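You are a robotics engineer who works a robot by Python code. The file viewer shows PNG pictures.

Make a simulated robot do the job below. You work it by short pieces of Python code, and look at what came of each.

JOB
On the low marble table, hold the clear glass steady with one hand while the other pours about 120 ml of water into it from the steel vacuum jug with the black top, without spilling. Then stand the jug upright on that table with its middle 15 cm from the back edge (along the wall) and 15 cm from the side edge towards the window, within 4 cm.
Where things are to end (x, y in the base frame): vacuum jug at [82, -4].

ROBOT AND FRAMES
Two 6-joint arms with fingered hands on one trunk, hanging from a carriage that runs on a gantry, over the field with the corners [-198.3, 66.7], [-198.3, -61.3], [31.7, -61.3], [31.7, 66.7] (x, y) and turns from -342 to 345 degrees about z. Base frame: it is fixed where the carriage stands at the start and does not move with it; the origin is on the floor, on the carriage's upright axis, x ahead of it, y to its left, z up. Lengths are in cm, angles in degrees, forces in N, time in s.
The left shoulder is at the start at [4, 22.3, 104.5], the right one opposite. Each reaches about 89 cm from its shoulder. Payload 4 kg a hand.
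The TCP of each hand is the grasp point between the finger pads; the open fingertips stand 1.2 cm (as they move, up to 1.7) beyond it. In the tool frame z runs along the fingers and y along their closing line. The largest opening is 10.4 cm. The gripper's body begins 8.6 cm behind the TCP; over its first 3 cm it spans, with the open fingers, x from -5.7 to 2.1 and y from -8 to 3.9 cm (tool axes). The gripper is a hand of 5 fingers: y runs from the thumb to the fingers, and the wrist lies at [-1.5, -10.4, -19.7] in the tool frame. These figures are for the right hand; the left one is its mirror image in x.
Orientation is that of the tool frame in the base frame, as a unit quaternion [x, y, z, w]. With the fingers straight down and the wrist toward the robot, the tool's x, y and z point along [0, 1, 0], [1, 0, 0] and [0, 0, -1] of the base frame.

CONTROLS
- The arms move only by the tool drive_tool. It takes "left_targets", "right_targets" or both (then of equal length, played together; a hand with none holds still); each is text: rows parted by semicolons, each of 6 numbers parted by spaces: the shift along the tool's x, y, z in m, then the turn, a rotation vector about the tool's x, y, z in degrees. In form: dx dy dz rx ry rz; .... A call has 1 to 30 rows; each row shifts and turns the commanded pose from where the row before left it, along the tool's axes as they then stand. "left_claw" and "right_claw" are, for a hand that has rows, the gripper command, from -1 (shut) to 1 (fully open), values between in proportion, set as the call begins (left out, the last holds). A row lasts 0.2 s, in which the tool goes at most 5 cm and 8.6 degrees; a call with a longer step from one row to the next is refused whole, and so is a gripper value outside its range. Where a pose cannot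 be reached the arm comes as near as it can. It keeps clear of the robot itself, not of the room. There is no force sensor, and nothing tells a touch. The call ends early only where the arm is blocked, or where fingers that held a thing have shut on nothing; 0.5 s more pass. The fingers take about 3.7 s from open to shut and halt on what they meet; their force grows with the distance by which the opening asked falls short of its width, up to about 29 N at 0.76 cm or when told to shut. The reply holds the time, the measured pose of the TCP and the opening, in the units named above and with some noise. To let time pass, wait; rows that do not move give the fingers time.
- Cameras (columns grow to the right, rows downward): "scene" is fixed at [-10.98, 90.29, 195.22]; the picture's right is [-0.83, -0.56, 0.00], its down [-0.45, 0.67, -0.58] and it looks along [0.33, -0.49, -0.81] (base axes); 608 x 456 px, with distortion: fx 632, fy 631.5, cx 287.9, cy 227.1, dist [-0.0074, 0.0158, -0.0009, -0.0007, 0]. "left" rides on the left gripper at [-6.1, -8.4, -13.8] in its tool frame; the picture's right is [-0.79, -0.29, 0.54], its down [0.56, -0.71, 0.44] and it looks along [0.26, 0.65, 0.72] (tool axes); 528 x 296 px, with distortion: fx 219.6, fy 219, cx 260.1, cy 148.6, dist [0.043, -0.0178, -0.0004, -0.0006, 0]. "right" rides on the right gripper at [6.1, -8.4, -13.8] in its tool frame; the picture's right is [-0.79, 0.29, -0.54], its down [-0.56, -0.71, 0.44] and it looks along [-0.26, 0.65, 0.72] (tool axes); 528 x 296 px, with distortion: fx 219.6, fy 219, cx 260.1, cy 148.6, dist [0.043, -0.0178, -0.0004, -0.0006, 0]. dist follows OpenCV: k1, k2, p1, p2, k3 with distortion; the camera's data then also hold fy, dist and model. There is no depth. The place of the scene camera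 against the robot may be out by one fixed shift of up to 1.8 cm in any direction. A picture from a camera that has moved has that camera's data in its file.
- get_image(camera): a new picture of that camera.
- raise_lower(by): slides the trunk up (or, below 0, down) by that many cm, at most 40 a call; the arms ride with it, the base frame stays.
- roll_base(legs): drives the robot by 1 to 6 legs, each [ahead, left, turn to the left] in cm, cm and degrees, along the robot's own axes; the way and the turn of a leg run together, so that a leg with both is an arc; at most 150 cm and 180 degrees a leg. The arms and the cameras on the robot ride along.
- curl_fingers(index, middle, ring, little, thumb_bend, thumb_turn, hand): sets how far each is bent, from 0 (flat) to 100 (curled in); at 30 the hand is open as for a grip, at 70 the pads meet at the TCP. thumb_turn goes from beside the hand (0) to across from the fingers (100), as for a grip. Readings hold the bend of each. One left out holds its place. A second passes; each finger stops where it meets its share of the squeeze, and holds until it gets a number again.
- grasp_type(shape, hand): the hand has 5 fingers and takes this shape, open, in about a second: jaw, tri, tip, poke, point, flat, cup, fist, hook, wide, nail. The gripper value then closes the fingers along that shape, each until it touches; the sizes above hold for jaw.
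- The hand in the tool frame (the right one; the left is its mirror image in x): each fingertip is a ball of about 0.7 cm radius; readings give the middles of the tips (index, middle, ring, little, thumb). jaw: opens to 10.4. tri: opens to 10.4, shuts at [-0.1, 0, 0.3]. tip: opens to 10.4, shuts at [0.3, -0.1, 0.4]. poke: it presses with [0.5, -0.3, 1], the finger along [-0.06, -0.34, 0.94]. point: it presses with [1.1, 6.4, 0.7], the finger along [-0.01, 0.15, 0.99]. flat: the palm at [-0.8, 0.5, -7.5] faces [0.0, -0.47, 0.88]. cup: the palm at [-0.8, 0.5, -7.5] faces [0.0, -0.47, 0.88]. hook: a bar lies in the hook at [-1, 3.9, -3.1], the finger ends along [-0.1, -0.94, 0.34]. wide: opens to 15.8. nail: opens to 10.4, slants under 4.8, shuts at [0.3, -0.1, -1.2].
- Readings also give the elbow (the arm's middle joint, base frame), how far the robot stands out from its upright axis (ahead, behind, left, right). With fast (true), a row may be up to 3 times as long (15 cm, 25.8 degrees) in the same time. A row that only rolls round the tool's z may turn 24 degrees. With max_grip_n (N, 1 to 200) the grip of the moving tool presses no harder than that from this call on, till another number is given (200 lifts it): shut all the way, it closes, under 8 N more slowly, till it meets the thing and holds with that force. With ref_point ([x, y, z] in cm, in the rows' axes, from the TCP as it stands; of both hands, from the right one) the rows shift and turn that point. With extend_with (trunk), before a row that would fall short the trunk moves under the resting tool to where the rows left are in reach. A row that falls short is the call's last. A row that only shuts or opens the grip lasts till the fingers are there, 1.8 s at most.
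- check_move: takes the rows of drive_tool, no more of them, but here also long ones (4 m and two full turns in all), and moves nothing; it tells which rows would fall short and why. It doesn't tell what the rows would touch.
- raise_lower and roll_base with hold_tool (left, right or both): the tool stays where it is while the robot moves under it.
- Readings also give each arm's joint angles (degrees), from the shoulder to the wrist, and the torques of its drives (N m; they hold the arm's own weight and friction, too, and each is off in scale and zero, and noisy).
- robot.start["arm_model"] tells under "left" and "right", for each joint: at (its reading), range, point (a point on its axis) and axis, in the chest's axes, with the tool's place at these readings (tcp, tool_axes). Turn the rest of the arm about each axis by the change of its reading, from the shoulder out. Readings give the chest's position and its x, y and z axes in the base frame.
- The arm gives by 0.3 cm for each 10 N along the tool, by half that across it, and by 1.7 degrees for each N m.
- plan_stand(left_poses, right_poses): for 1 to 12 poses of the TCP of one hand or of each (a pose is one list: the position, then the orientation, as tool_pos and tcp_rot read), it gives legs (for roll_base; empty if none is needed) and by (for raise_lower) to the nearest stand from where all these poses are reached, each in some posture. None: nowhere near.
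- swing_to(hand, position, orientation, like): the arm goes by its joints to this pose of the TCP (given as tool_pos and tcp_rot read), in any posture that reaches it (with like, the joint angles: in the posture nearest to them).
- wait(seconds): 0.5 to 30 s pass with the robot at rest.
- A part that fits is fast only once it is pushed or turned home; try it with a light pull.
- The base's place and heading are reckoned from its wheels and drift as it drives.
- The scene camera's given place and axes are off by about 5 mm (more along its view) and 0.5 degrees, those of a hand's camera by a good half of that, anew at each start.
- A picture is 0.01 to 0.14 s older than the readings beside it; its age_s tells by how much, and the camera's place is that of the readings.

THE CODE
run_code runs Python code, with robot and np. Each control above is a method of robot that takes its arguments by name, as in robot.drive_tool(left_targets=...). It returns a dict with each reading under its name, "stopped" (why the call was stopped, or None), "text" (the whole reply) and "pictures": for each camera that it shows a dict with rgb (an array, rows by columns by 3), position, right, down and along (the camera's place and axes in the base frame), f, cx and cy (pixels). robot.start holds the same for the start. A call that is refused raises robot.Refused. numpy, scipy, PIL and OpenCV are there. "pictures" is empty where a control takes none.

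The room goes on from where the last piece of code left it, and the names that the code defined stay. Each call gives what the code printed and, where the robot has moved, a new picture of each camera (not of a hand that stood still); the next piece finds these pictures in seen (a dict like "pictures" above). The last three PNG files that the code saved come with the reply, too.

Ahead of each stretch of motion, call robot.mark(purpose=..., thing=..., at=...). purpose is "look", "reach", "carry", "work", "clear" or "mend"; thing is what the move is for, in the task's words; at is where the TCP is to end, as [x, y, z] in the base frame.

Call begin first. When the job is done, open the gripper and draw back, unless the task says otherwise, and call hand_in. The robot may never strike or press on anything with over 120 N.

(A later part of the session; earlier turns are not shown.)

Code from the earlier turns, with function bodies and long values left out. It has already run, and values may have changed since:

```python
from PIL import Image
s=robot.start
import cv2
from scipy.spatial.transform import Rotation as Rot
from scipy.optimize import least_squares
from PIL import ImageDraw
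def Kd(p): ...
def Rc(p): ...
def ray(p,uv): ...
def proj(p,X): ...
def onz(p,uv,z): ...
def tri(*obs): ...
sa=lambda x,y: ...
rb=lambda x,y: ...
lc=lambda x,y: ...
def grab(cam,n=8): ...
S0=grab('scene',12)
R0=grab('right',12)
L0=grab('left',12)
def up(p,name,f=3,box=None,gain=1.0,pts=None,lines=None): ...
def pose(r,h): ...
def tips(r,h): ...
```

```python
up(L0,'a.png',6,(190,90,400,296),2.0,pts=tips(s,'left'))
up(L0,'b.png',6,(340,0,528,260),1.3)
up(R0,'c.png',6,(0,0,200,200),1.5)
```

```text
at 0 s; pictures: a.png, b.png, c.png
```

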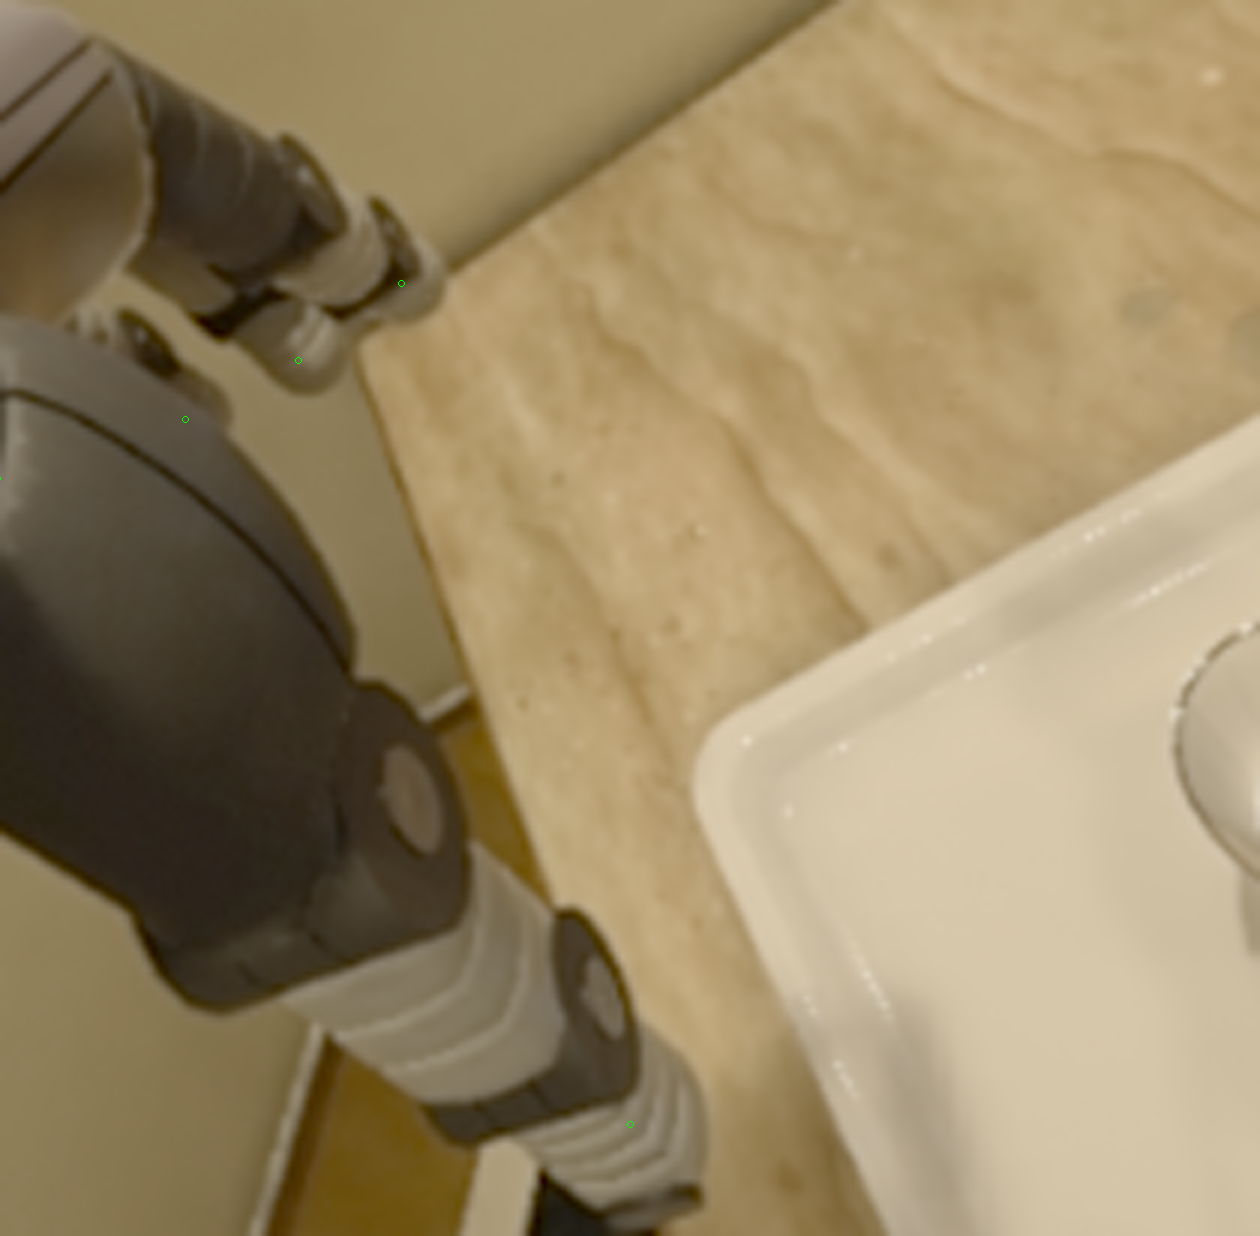

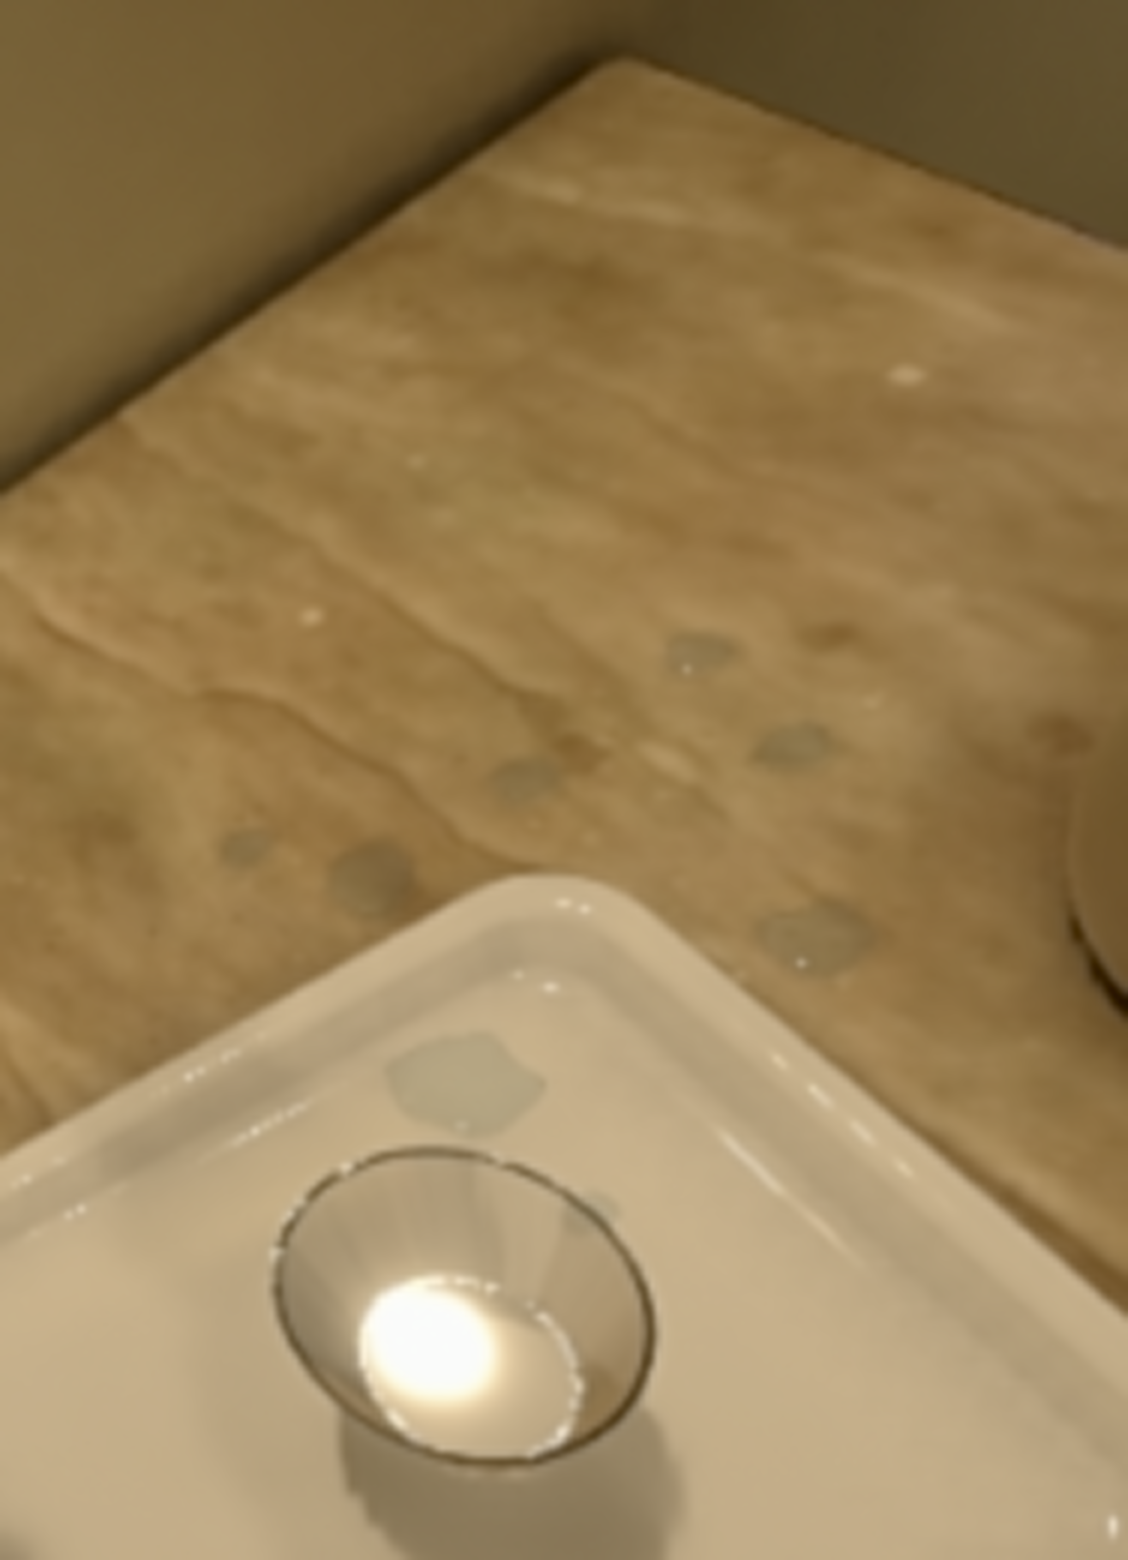

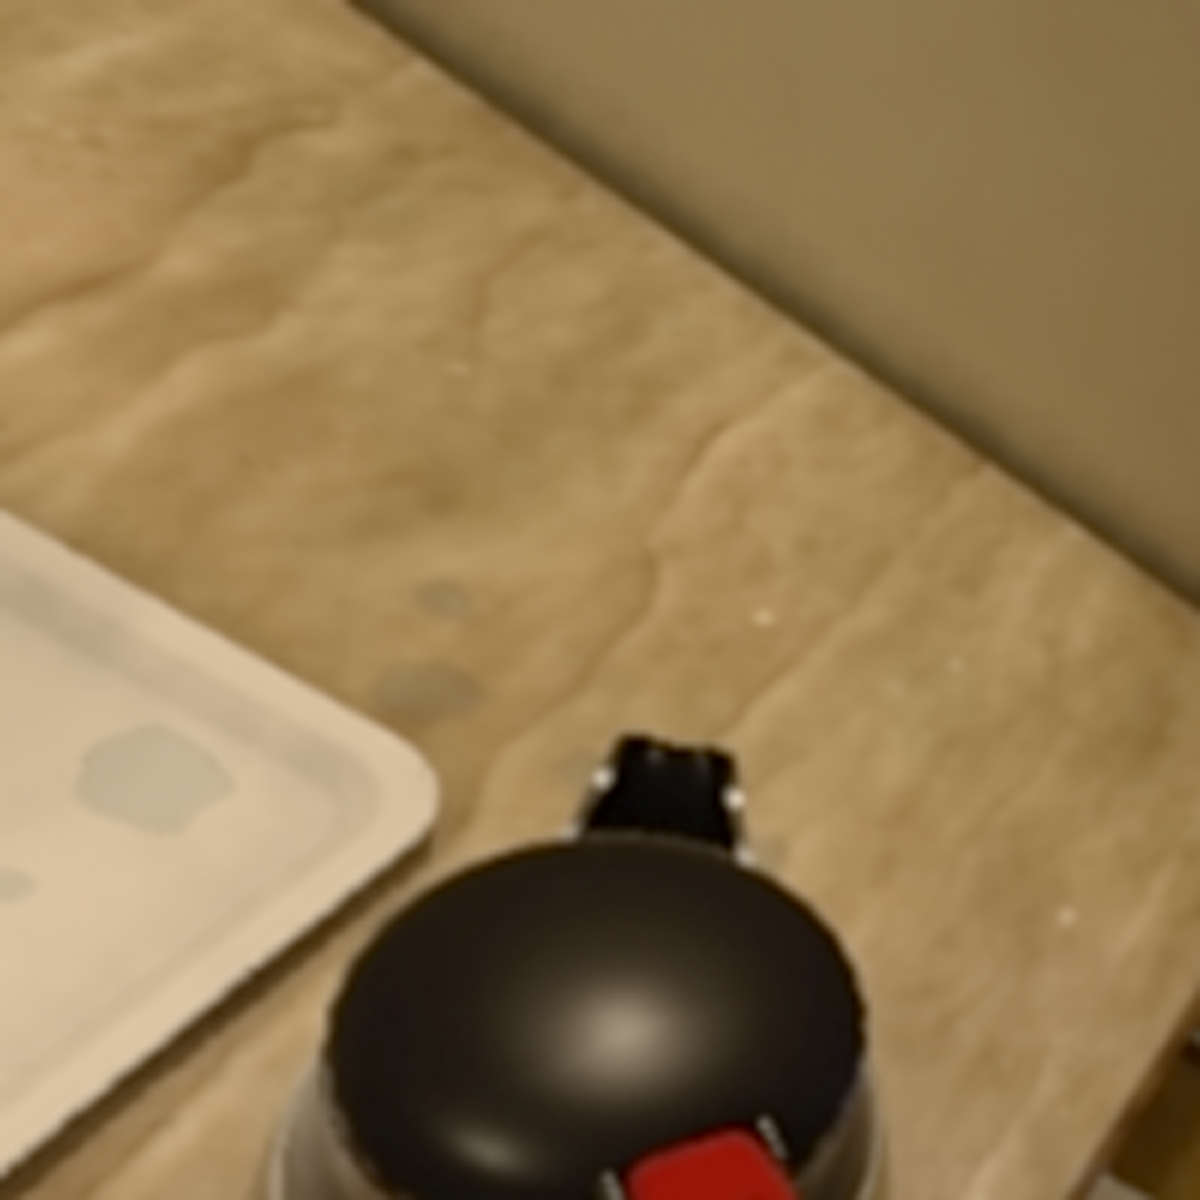

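```python
up(S0,'a.png',7,(65,120,275,300),1.1)
up(S0,'b.png',7,(290,50,470,250),1.3)
up(S0,'c.png',7,(160,250,340,430),1.3)
```

```text
at 0 s; pictures: a.png, b.png, c.png
```

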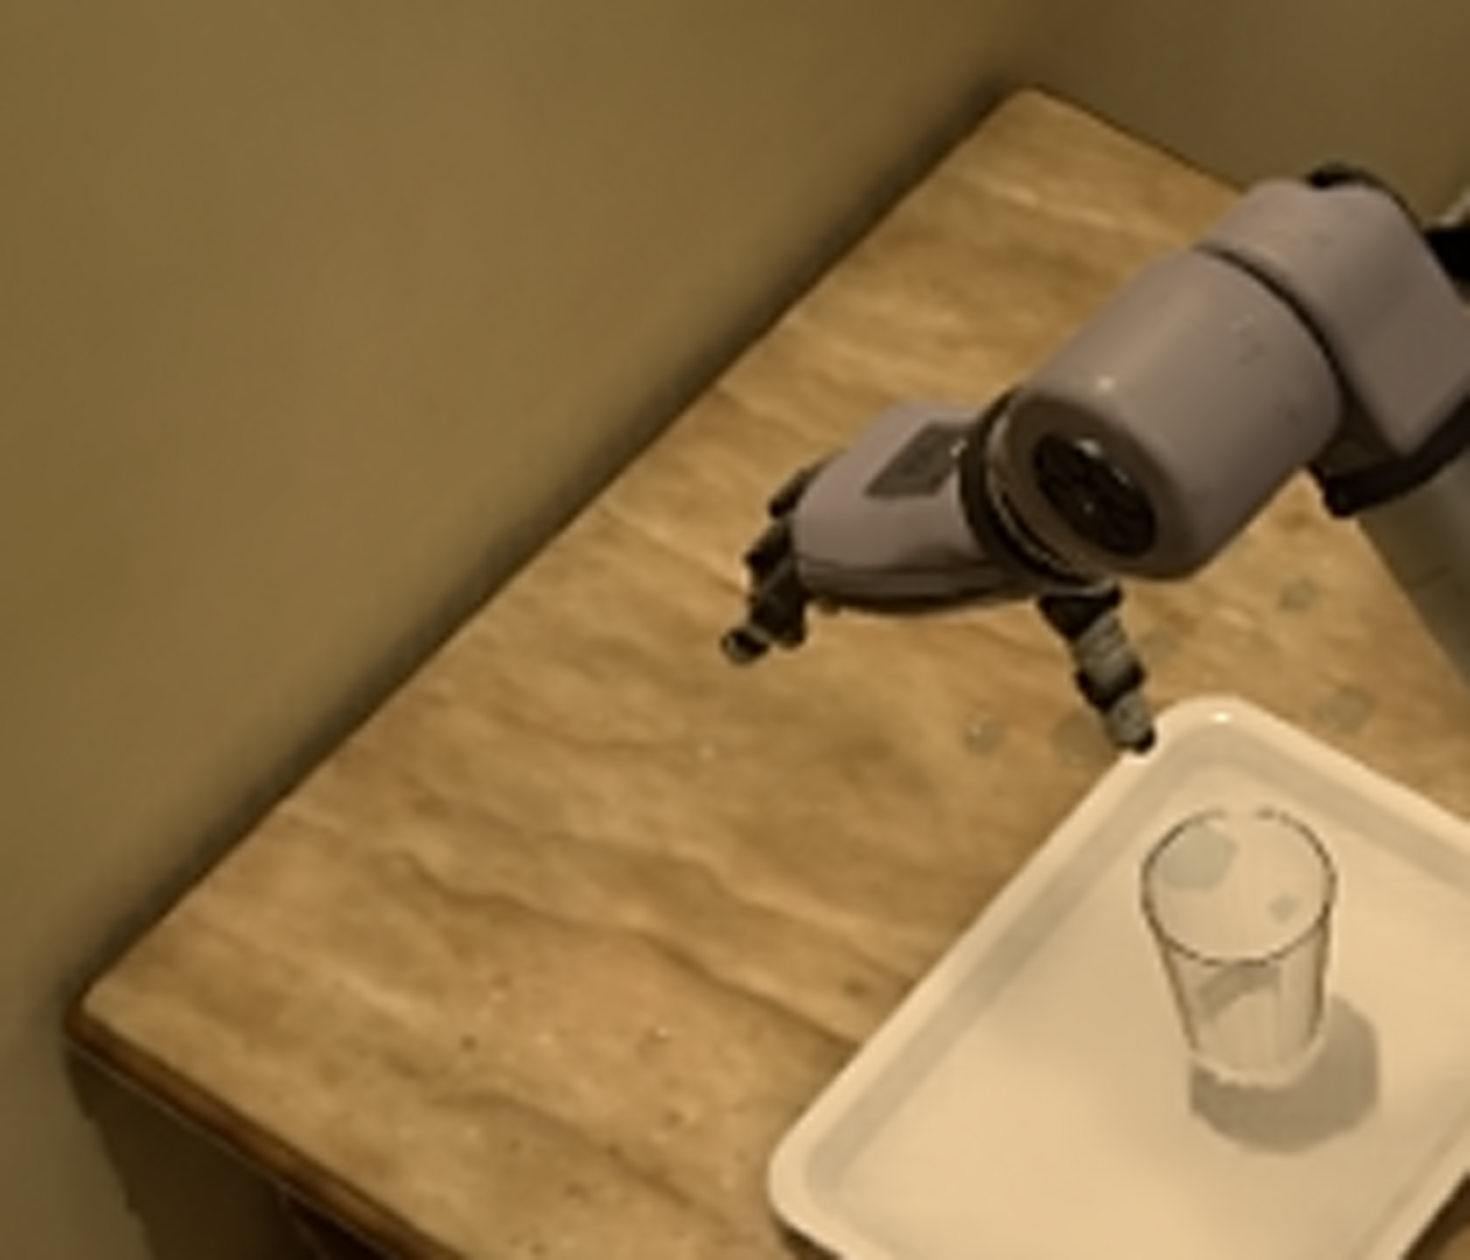

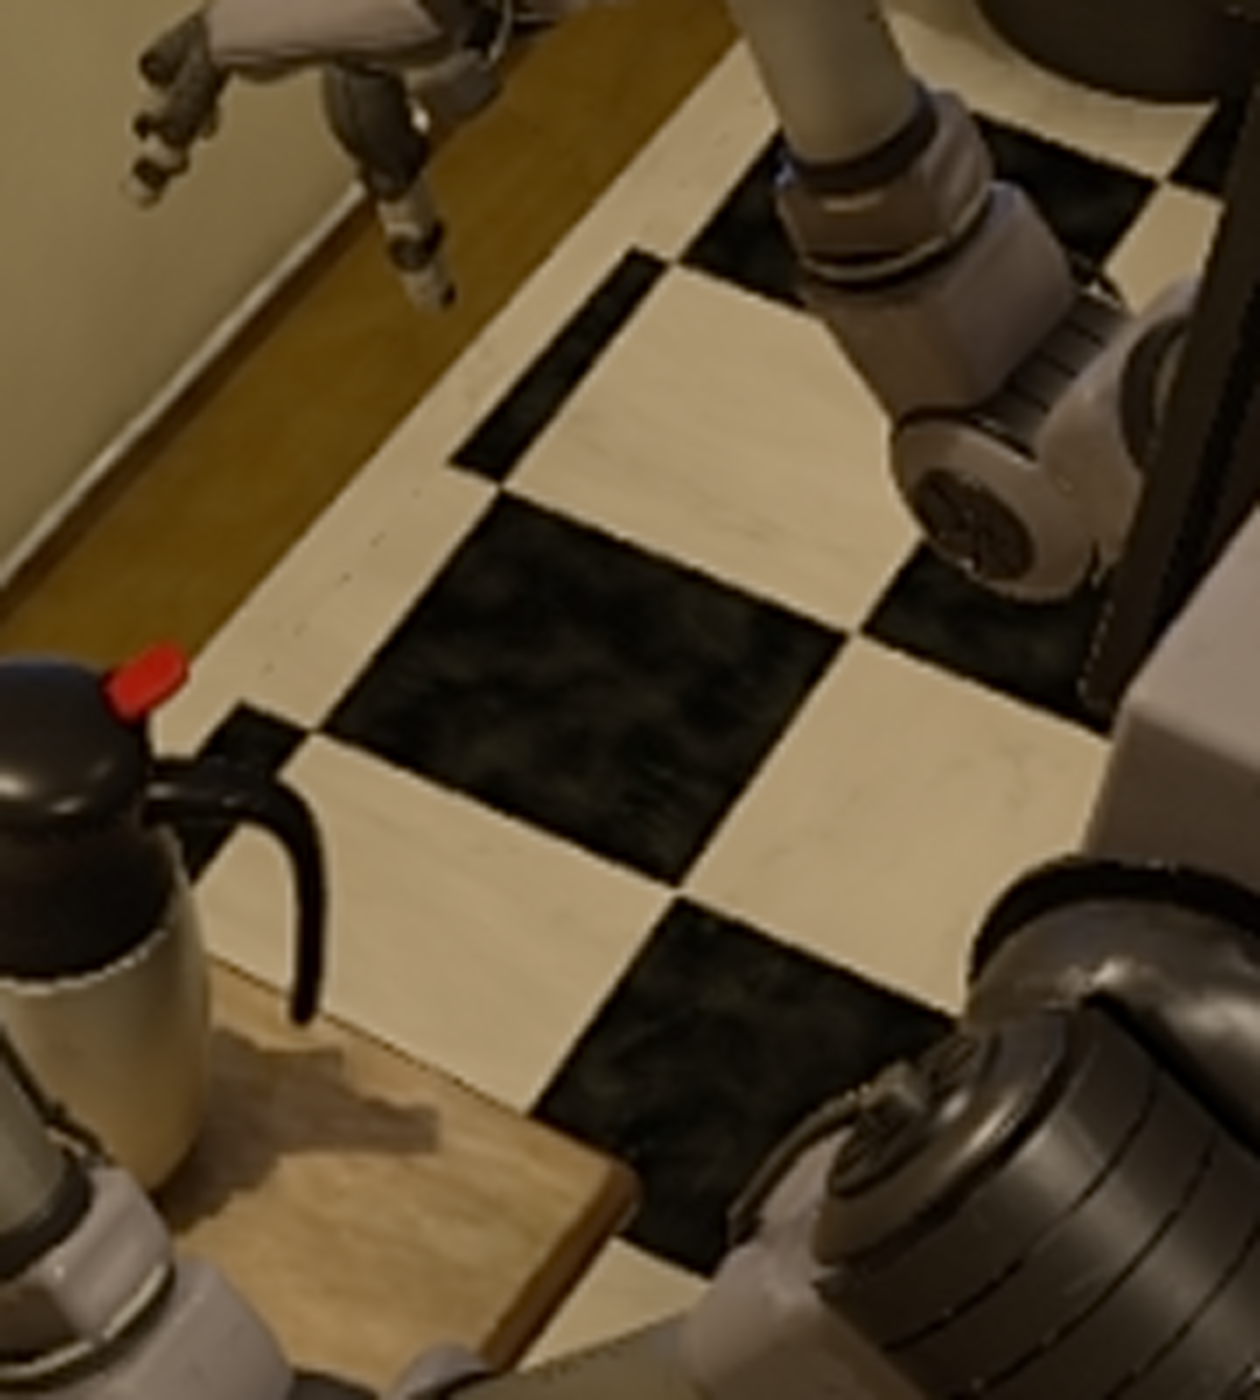

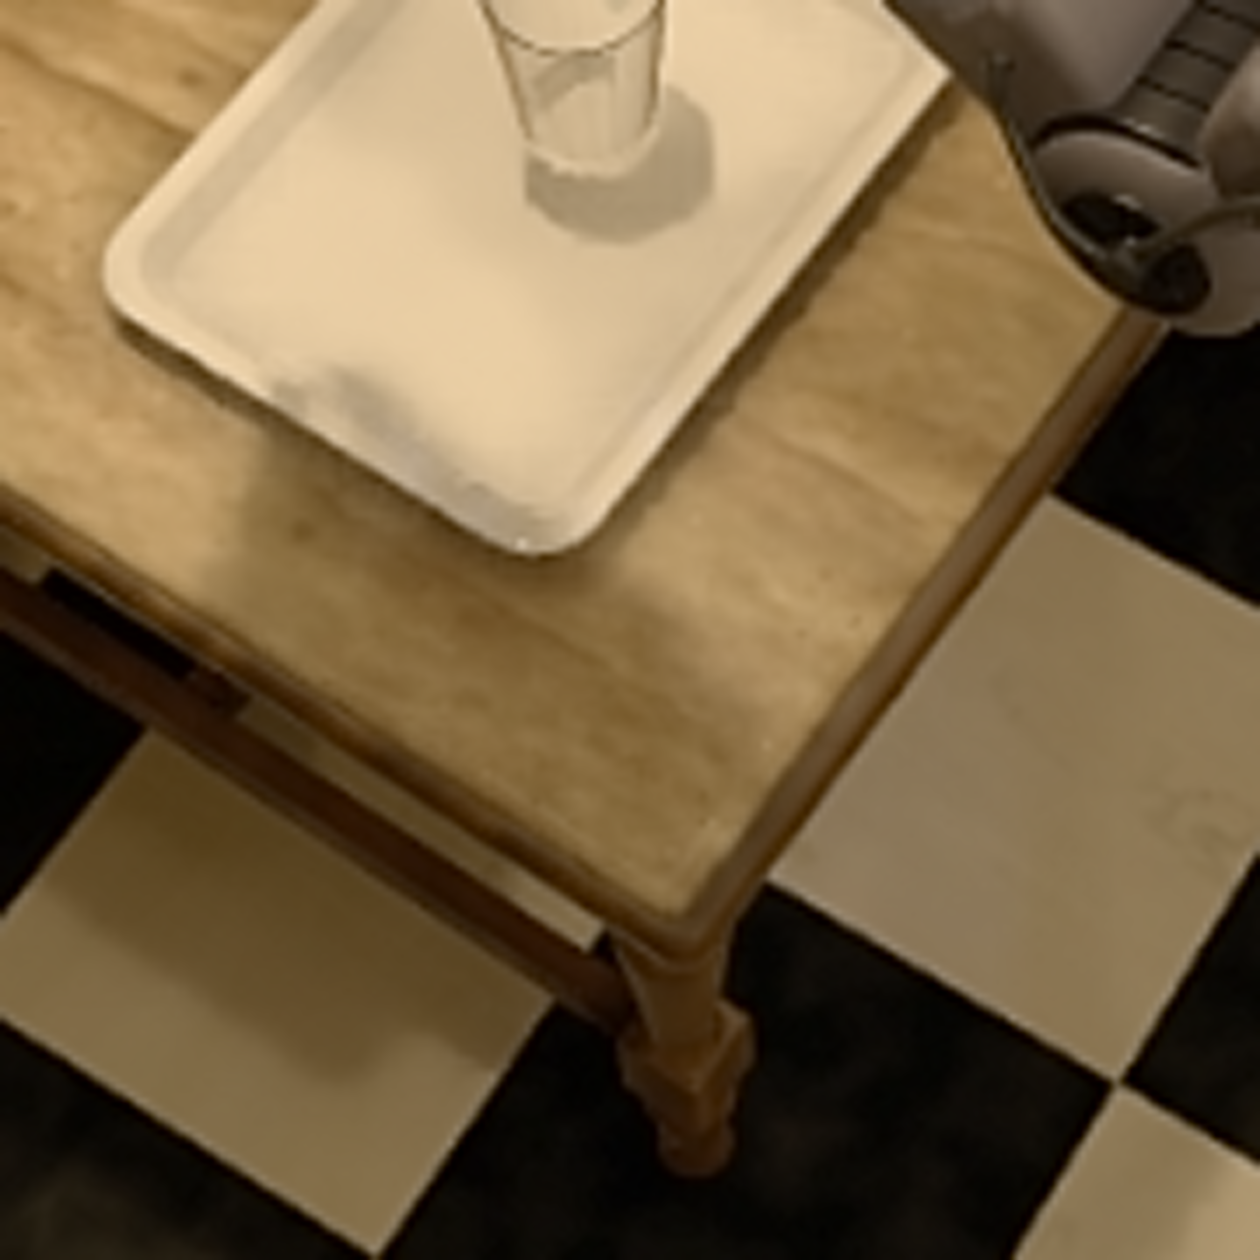

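```python
def cv(x0,y0,f): return lambda x,y:(x0+x/f-.5,y0+y/f-.5)
Sa=cv(65,120,7);Sb=cv(290,50,7);Sc=cv(160,250,7);La=cv(190,90,6);Lb=cv(340,0,6);Ra=cv(0,0,6);Rb=cv(110,90,6)
Sr=cv(290,25,10);Sl=cv(160,170,10)
for u in [(316,733),(240,702),(447,462),(501,486),(633,247),(674,262)]: print(onz(S0,Sb(*u),0))
for u in [(610,884),(645,815),(845,930),(1107,1125)]: print('R',onz(R0,Rb(*u),0))
```

```text
[ 71.97 -68.43   0.  ]
[ 77.03 -68.03   0.  ]
[ 77.01 -92.41   0.  ]
[ 73.16 -92.45   0.  ]
[  76.96 -116.2     0.  ]
[  74.06 -116.42   -0.  ]
R [ 72.28 -44.     0.  ]
R [ 77.77 -44.29   0.  ]
R [ 77.55 -63.29   0.  ]
R [ 74.25 -91.69   0.  ]
at 0 s; pictures: none, as the robot has not moved
```

```python
def adj(p,d):
    q=dict(p);R=Rc(p)
    q['position']=p['position']+R.T@d[:3]
    R2=Rot.from_rotvec(np.radians(d[3:6])).as_matrix().T@R
    q['right'],q['down'],q['along']=R2
    return q
tabpts=[{'S':Sa(980,735),'L':Lb(247,847),'R':Ra(445,598)},{'S':Sa(1345,706),'L':Lb(815,937)},{'S':Sa(1298,595),'L':Lb(700,652)},
{'S':Sa(706,748),'L':La(856,252),'R':Ra(458,368)},{'S':Sa(855,990),'L':La(888,557)},{'S':Sa(660,1033),'L':La(700,530)},{'S':Sa(469,1042),'L':La(557,479)},
{'L':Lb(372,878),'R':Ra(428,690)},{'L':Lb(312,615),'R':Ra(763,616)},{'L':Lb(905,375),'R':Ra(1066,914)},{'L':Lb(416,460),'R':Ra(956,664)},{'S':Sc(302,530),'L':La(790,1175)}]
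free=[{'S':Sa(1196,858),'L':Lb(462,1083),'R':Ra(153,780)}]
floor=[{'S':Sb(501,486),'R':Rb(1107,1125)}]
tr,tl=tips(s,'right'),tips(s,'left')
known=[('S',Sr(203,520),tr[0],1),('S',Sr(615,660),tr[4],1),('S',Sl(665,540),tl[4],1),('S',Sl(108,425),tl[2],1.5),
('R',Rb(924,328),tr[0],1.5),('R',Rb(1026,398),tr[1],1.5),('R',Rb(1140,460),tr[2],1.5),('L',La(408,287),tl[0],1.5),('L',La(308,358),tl[1],1.5),('L',La(195,415),tl[2],1.5)]
C0={'S':S0,'L':L0,'R':R0}
def res(x):
    C={k:adj(C0[k],x[6*i:6*i+6]) for i,k in enumerate('SLR')}
    zt=x[18];r=[];j=19
    for grp,z in((tabpts,zt),(floor,0),(free,None)):
        for o in grp:
            if z is None: X=x[j:j+3];j+=3
            else: X=np.r_[x[j:j+2],z];j+=2
            for k,u in o.items(): r+=list((proj(C[k],X)[0]-u)/0.5)
    for k,u,X,sg in known: r+=list((proj(C[k],X)[0]-u)/sg)
    r+=list(x[:3]/1.1)+list(x[3:6]/.4)+list(x[6:9]/.3)+list(x[9:12]/.3)+list(x[12:15]/.3)+list(x[15:18]/.3)
    return np.array(r)
x0=[0]*18+[42]
for o in tabpts: k=list(o)[0];x0+=list(onz(C0[k],o[k],42)[:2])
x0+=[73,-92,61,12,42.5]
sol=least_squares(res,x0,loss='soft_l1');x=sol.x
print(x[:6],x[6:12],x[12:18],x[18],x[-3:]);print(sol.fun)
CAL={'scene':x[:6],'left':x[6:12],'right':x[12:18]}
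S,L,R=adj(S0,CAL['scene']),adj(L0,CAL['left']),adj(R0,CAL['right'])
ZT=x[18]
for u in (Sa(1030,86),Sa(70,1010),Sb(640,1180),Sc(690,945)): print(onz(S,u,ZT))
```

```text
[-1.04  0.04  0.5   0.04 -0.26  0.12] [-0.1  -0.   -0.22 -0.06 -0.03 -0.02] [-0.13 -0.65  0.1   0.08 -0.03 -0.  ] 42.78586954184768 [61.65 13.16 42.96]
[  1.13   0.5   -0.56  -0.42   0.07   0.08   0.11   1.14   0.04  -0.44
 -18.78 -14.49   0.45   1.18   0.51   0.56  -0.08  -0.01   0.35  -0.4
  -0.09  -0.27   0.     0.2    0.15  -0.3   -0.23   0.15  -0.12   0.21
   0.21  -0.11  -0.03  -0.13  -0.08   0.08  -0.09   0.09   0.08   0.12
  -0.21  -0.13  -0.06   0.47   0.09  -0.15  -0.15  -0.13   0.09  -0.19
  -0.14   0.07   0.19  -0.02  -0.07  -0.17  -1.63  -0.09   0.38   0.07
  -0.08   0.11   0.45  -0.17  -0.04   0.07  -0.65   0.59   4.13  -1.17
   0.22  -0.31  -0.21  -0.11  -0.3   -0.33   0.08  -0.45  -0.14   0.11
  -0.02   0.3   -0.94   0.04   0.45   0.09  -0.64   0.31  -0.35  -0.01
  -0.72  -0.19  -0.11  -0.06  -0.45  -2.17   0.34   0.26  -0.11  -0.  ]
[ 94.73 -18.47  42.79]
[95.21 44.46 42.79]
[ 30.43 -18.23  42.79]
[30.77 44.73 42.79]
at 0 s; pictures: none, as the robot has not moved
```

```python
tabpts[2]['L']=Lb(795,745)
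sol=least_squares(res,x,loss='soft_l1');x=sol.x
CAL={'scene':x[:6],'left':x[6:12],'right':x[12:18]};ZT=x[18];print(CAL,ZT)
S,L,R=adj(S0,CAL['scene']),adj(L0,CAL['left']),adj(R0,CAL['right'])
Sj=cv(255,130,12);Rj=cv(20,110,7)
print('lever centre',tri((S,Sj(672,208)),(R,Rj(693,635))))
print('lever FL',tri((S,Sj(640,280)),(R,Rj(590,595))))
print('lever FR',tri((S,Sj(598,212)),(R,Rj(733,542))))
print('lever RR',tri((S,Sj(715,143)),(R,Rj(797,675))))
print('lever RL',tri((S,Sj(745,195)),(R,Rj(665,732))))
print('handle root L',tri((S,Sj(668,410)),(R,Rj(432,705))))
print('handle root R',tri((S,Sj(680,345)),(R,Rj(628,715))))
print('handle tip',tri((S,Sj(938,790)),(R,Rj(445,1205))))
def circ(c,r,z,n=73):
    t=np.linspace(0,2*np.pi,n);return np.c_[c[0]+r*np.cos(t),c[1]+r*np.sin(t),np.full(n,z)]
def fitcirc(obs,x0):
    def f(x):
        r=[]
        for p,us in obs:
            for u in us: r.append(np.linalg.norm(onz(p,u,x[2])[:2]-x[:2])-x[3])
        return r
    so=least_squares(f,x0);return so.x,so.fun
print('band',fitcirc([(S,[Sj(*u) for u in[(370,712),(430,730),(500,733),(580,715),(650,680),(700,630),(725,560)]]),(R,[Rj(*u) for u in[(183,570),(182,640),(225,725),(300,795),(390,832),(630,828),(720,785),(810,705),(870,620)]])],[53,-8,58,6]))
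print('lid',fitcirc([(S,[Sj(*u) for u in[(292,350),(320,420),(380,460),(480,478),(580,460),(650,410)]]),(R,[Rj(*u) for u in[(245,440),(262,540),(330,630),(430,680),(830,540),(868,420),(820,295),(720,228),(600,205),(450,220),(320,300)]])],[53,-8,64,5]))
print('glass rim',fitcirc([(S,[Sl(*u) for u in[(683,770),(705,700),(780,660),(870,660),(935,705),(958,770),(930,835),(870,872),(810,878),(730,850)]]),(L,[Lb(*u) for u in[(275,1280),(305,1200),(430,1150),(560,1190),(630,1265),(653,1335),(610,1425),(500,1464),(380,1432),(305,1360)]])],[53,18,54,4]))
print('glass base',fitcirc([(S,[Sl(*u) for u in[(752,1010),(790,1040),(850,1053),(905,1040),(940,990)]]),(L,[Lb(*u) for u in[(362,1350),(380,1300),(450,1280),(535,1308),(580,1385),(555,1440),(400,1425)]])],[53,18,43,3]))
```

```text
{'scene': array([-1.11, -0.03,  0.53,  0.01, -0.23,  0.14]), 'left': array([-0.11, -0.01, -0.19, -0.08, -0.03, -0.09]), 'right': array([-0.14, -0.66,  0.1 ,  0.07, -0.02,  0.03])} 42.791203552377304
lever centre (array([ 51.54, -10.99,  67.74]), [0.01, 0.01])
lever FL (array([51.43, -9.3 , 67.02]), [0.14, 0.14])
lever FR (array([ 53.26, -10.46,  67.11]), [0.08, 0.08])
lever RR (array([ 51.53, -12.72,  68.37]), [0.03, 0.03])
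lever RL (array([ 49.97, -11.65,  68.48]), [0.04, 0.04])
handle root L (array([49.66, -8.19, 64.6 ]), [0.08, 0.08])
handle root R (array([ 50.92, -10.61,  63.82]), [0.03, 0.03])
handle tip (array([ 44.05, -12.7 ,  49.93]), [0.29, 0.29])
band (array([54.27, -7.11, 58.22,  5.9 ]), array([-0.07,  0.02,  0.04, -0.01,  0.02,  0.05,  0.01,  0.04,  0.04,
       -0.07, -0.05, -0.05,  0.07,  0.01, -0.11,  0.06]))
lid (array([54.28, -7.14, 65.68,  4.59]), array([-0.3 , -0.  ,  0.06,  0.04,  0.11,  0.1 , -0.14, -0.13,  0.  ,
        0.09, -0.14, -0.09,  0.12,  0.17,  0.09,  0.11, -0.08]))
glass rim (array([54.33, 18.62, 53.57,  3.65]), array([-0.02,  0.17,  0.02,  0.04,  0.02,  0.14,  0.19,  0.12, -0.02,
       -0.13,  0.02,  0.02,  0.01, -0.08, -0.16, -0.09, -0.1 , -0.04,
       -0.02, -0.07]))
glass base (array([54.63, 18.38, 42.3 ,  2.66]), array([ 0.02, -0.17, -0.08,  0.22,  0.25,  0.05,  0.14, -0.04, -0.05,
       -0.13, -0.17, -0.03]))
at 0 s; pictures: none, as the robot has not moved
```

```python
J0=np.array([54.27,-7.12,ZT])
def jugR(a): return Rot.from_euler('z',a,degrees=True)
def onplane(p,uv,P,n):
    o,v=ray(p,uv);return o+v*((P-o)@n)/(v@n)
# heading from right cam: handle edges & spout
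for nm,u,z in[('rootL',(432,705),64.2),('rootR',(628,715),64.2),('midL',(385,1000),63.5),('midR',(560,1000),63.5),('endL',(367,1160),60),('endR',(528,1150),60),('spL',(583,92),65),('spR',(717,108),65)]:
    X=onz(R,Rj(*u),z)-J0;print(nm,X,np.degrees(np.arctan2(X[1],X[0])),np.hypot(*X[:2]),jugR(29).inv().apply(X))
A0=29.5;RJ=jugR(A0);n=RJ.apply([0,1,0])
print('outer/far edge')
for u in[(690,345),(800,338),(860,350),(900,375),(945,420),(972,490),(980,580),(972,700),(960,780)]: print(RJ.inv().apply(onplane(S,Sj(*u),J0-1.1*n,n)-J0),RJ.inv().apply(onplane(S,Sj(*u),J0,n)-J0))
print('inner/near edge')
for u in[(670,448),(760,442),(830,448),(890,470),(920,520),(928,600),(924,700),(918,780),(938,798)]: print(RJ.inv().apply(onplane(S,Sj(*u),J0+1.1*n,n)-J0),RJ.inv().apply(onplane(S,Sj(*u),J0,n)-J0))
print('spout')
for u,vv in[((165,272),-1),((280,275),-1.4),((210,345),1),((280,380),1.4)]: print(RJ.inv().apply(onplane(S,Sj(*u),J0+vv*n,n)-J0))
prof=[(6.2,0),(6.7,1),(7,5),(6.9,9),(5.9,15.4),(4.7,20.5),(4.59,22.9),(3,24.3)]
ln=[circ(J0,r,ZT+z) for r,z in prof]
up(S,'a.png',12,(255,130,355,230),1.9,lines=ln)
up(R,'b.png',7,(20,110,170,296),2.3,lines=ln)
```

```text
rootL [-4.61 -1.02 21.41] -167.51036492425166 4.723276549743985 [-4.53  1.34 21.41]
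rootR [-3.46 -3.54 21.41] -134.34406521682362 4.948045864894294 [-4.74 -1.42 21.41]
midL [-8.46 -3.41 20.71] -158.05689365734975 9.12445233327188 [-9.06  1.12 20.71]
midR [-7.56 -5.55 20.71] -143.6991545450153 9.375732519777705 [-9.3  -1.19 20.71]
endL [-10.34  -4.49  17.21] -156.5226401622819 11.268586401671483 [-11.22   1.08  17.21]
endR [-9.4  -6.53 17.21] -145.21492029524612 11.450050720923581 [-11.39  -1.15  17.21]
spL [ 6.05  4.62 22.21] 37.373312529153 7.61177456134916 [ 7.53  1.11 22.21]
spR [ 7.29  2.74 22.21] 20.588618137507684 7.78556213280945 [ 7.7  -1.14 22.21]
outer/far edge
[-4.84 -1.1  21.38] [-4.87 -0.   22.6 ]
[-7.36 -1.1  21.82] [-7.37 -0.   23.03]
[-8.76 -1.1  21.52] [-8.75 -0.   22.74]
[-9.71 -1.1  20.74] [-9.69 -0.   21.96]
[-10.83  -1.1   19.27] [-10.8   -0.    20.51]
[-11.59  -1.1   16.85] [-11.56  -0.    18.12]
[-11.97  -1.1   13.62] [-11.93   0.    14.92]
[-12.03  -1.1    9.13] [-11.99  -0.    10.46]
[-11.91  -1.1    6.01] [-11.87  -0.     7.37]
inner/near edge
[-4.53  1.1  20.27] [-4.5  -0.   19.02]
[-6.59  1.1  20.65] [-6.58 -0.   19.4 ]
[-8.2   1.1  20.57] [-8.2   0.   19.32]
[-9.6   1.1  19.92] [-9.62  0.   18.66]
[-10.38   1.1   18.23] [-10.41   0.    16.95]
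[-10.71   1.1   15.38] [-10.74  -0.    14.08]
[-10.81   1.1   11.7 ] [-10.84   0.    10.36]
[-10.82   1.1    8.65] [-10.85  -0.     7.28]
[-11.34   1.1    8.  ] [-11.37   0.     6.63]
spout
[ 7.24 -1.   23.02]
[ 4.64 -1.4  22.69]
[ 6.03  1.   22.84]
[ 4.41  1.4  22.23]
at 0 s; pictures: a.png, b.png
```

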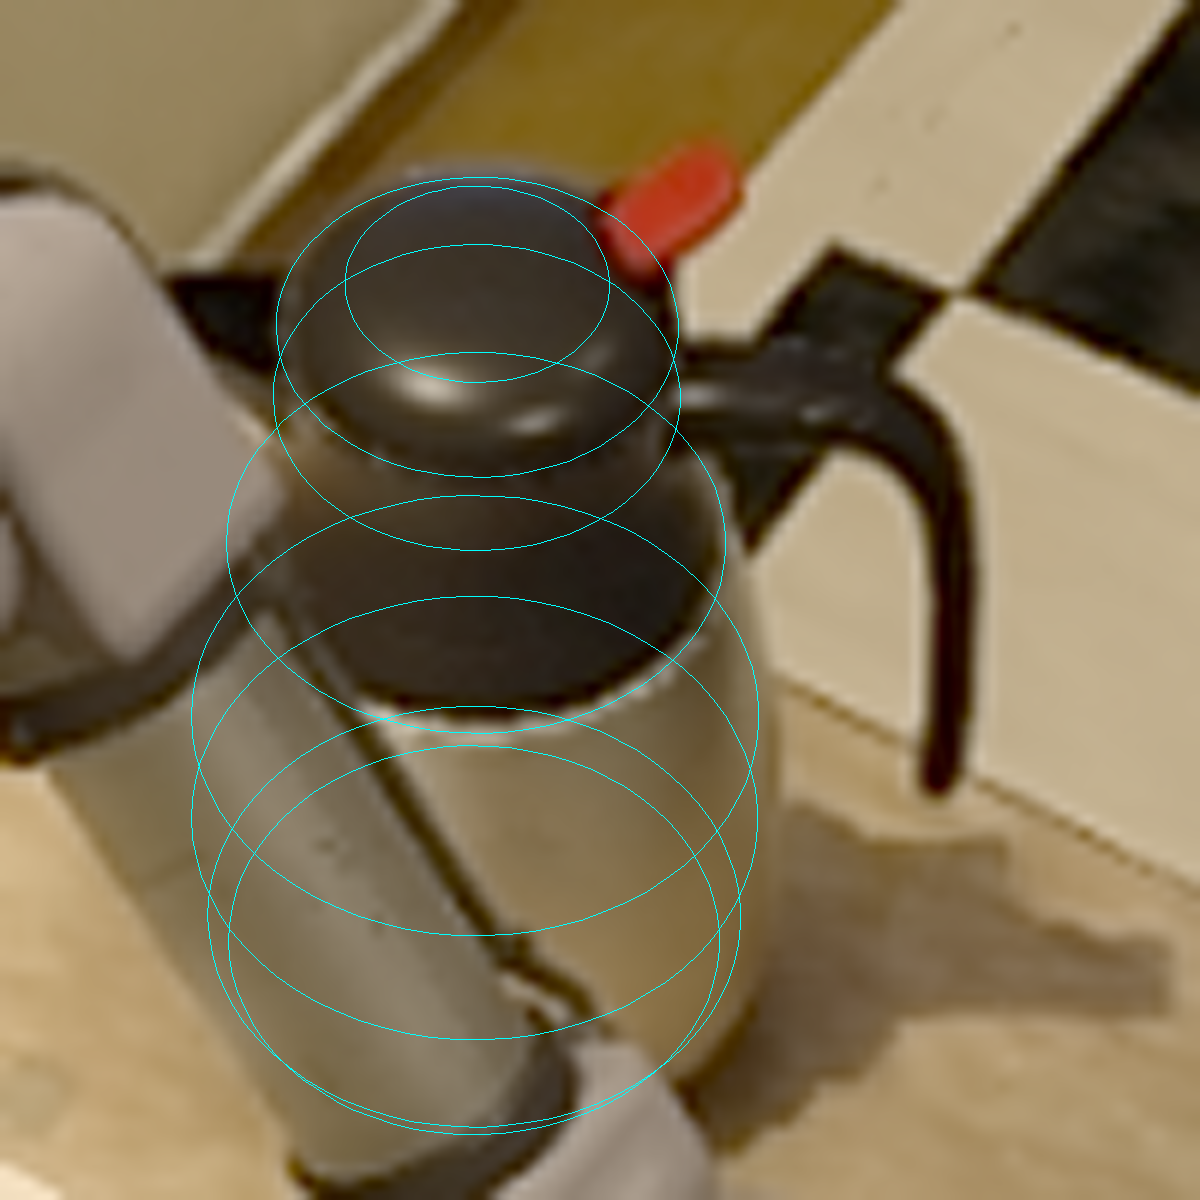

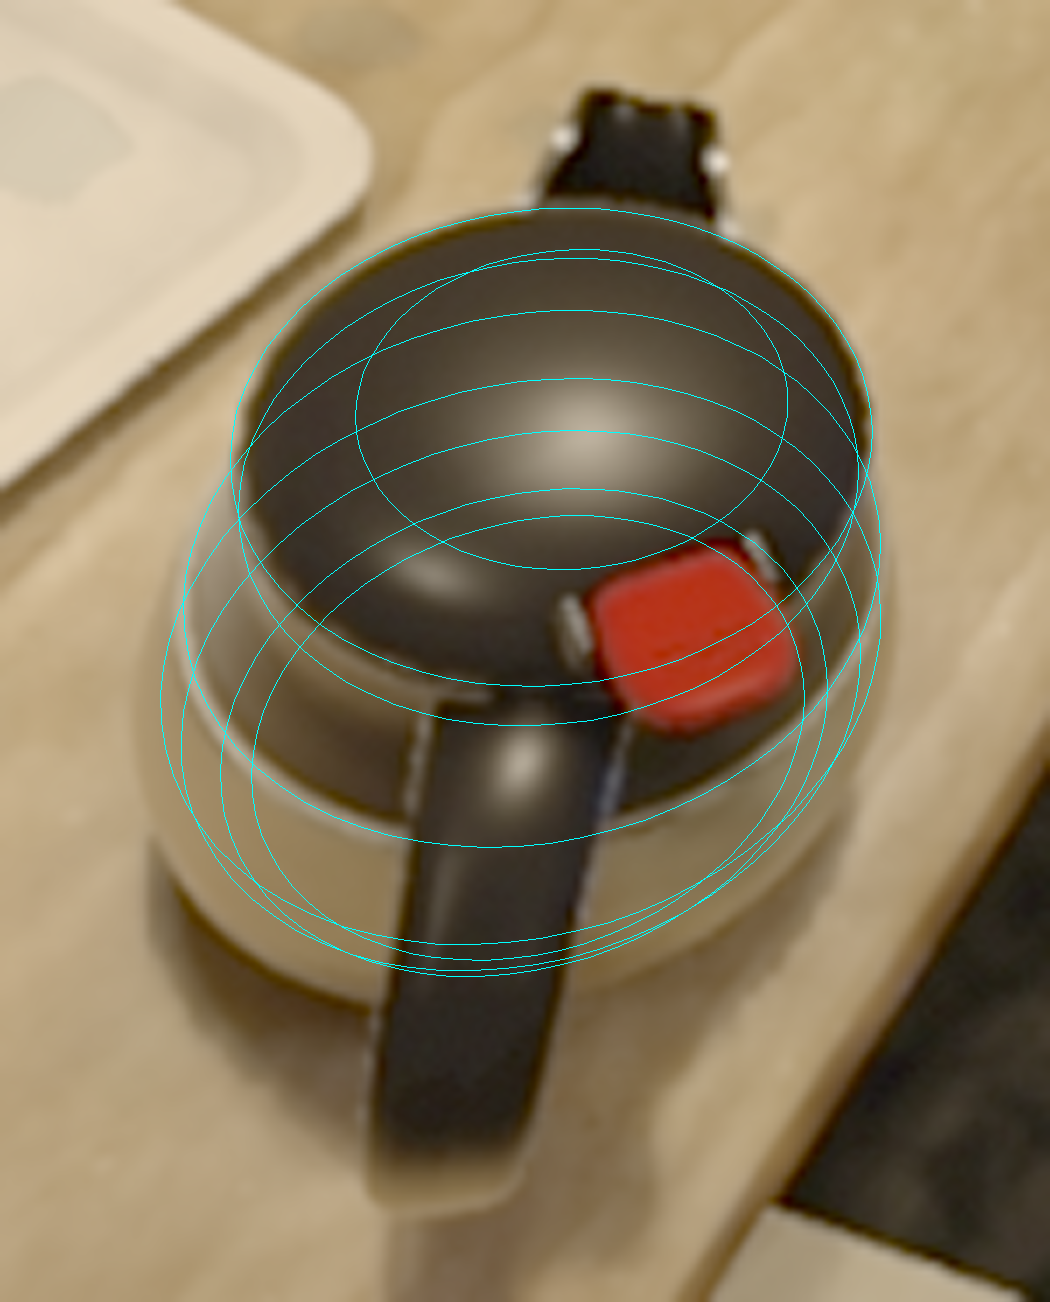

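```python
pr,Rr=pose(s,'right')
T=lambda X:Rr.inv().apply(X-pr)
for nm,a,b in[('thumb IP',(578,610),(727,1085)),('thumb MCP',(545,510),(920,890)),('idx PIP',(238,428),(1020,238)),('idx DIP',(215,497),(938,283))]:
    X,e=tri((S,Sr(*a)),(R,Rb(*b)));print(nm,T(X),e)
AM=s['arm_model']
def fk(h,q,allp=False):
    m=AM[h];Rt=np.eye(3);t=np.zeros(3);P=[]
    for i in range(7):
        p=np.array(m['point'][i]);P.append(Rt@p+t)
        if i==2: continue
        ax=np.array(m['axis'][i]);ax/=np.linalg.norm(ax)
        Ri=cv2.Rodrigues(ax*np.radians(q[i]-m['at'][i]))[0]
        t=Rt@(p-Ri@p)+t;Rt=Rt@Ri
    o=(Rt@np.array(m['tcp'])+t,Rt@np.array(m['tool_axes']).T)
    return o+(np.array(P),) if allp else o
IDX=[0,1,3,4,5,6]
def ik(h,p,Rw,q0,chest=(0.03,0.01,104.55),hd=0):
    Rh=jugR(hd).inv();p=Rh.apply(np.array(p)-chest);Rm=(Rh*Rw).as_matrix()
    rg=np.array(AM[h]['range'])[IDX]
    def f(x):
        q=np.zeros(7);q[IDX]=x;a,b=fk(h,q)
        return np.r_[a-p,20*(b-Rm).ravel()]
    so=least_squares(f,np.clip(np.array(q0,float)[IDX],rg[:,0]+.01,rg[:,1]-.01),bounds=(rg[:,0],rg[:,1]),max_nfev=60)
    q=np.zeros(7);q[IDX]=so.x
    return q,np.linalg.norm(so.fun)
def ikall(h,p,Rw,chest=(0.03,0.01,104.55),hd=0):
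    out=[]
    for q0 in([20,20,0,80,0,-40,0],[20,20,0,80,0,40,0],[20,20,0,80,120,40,-90],[20,20,0,80,-120,40,90],[20,20,0,80,-120,40,-120],[20,20,0,80,120,-40,120],[20,20,0,80,120,40,120],[20,20,0,80,-120,-40,-120]):
        q,e=ik(h,p,Rw,q0,chest,hd)
        if e<0.2 and not any(np.abs(q-o).max()<3 for o in out): out.append(q)
    return out
up(S,'a.png',9,(295,0,425,110),2.0)
up(R,'b.png',4,(190,80,528,296),2.4)
```

```text
thumb IP [ 0.91 -5.22 -1.82] [0.02, 0.02]
thumb MCP [ 1.22 -4.12 -4.8 ] [0.05, 0.05]
idx PIP [ 1.61  4.6  -3.44] [0.12, 0.12]
idx DIP [ 1.68  5.21 -1.14] [0.03, 0.03]
at 0 s; pictures: a.png, b.png
```

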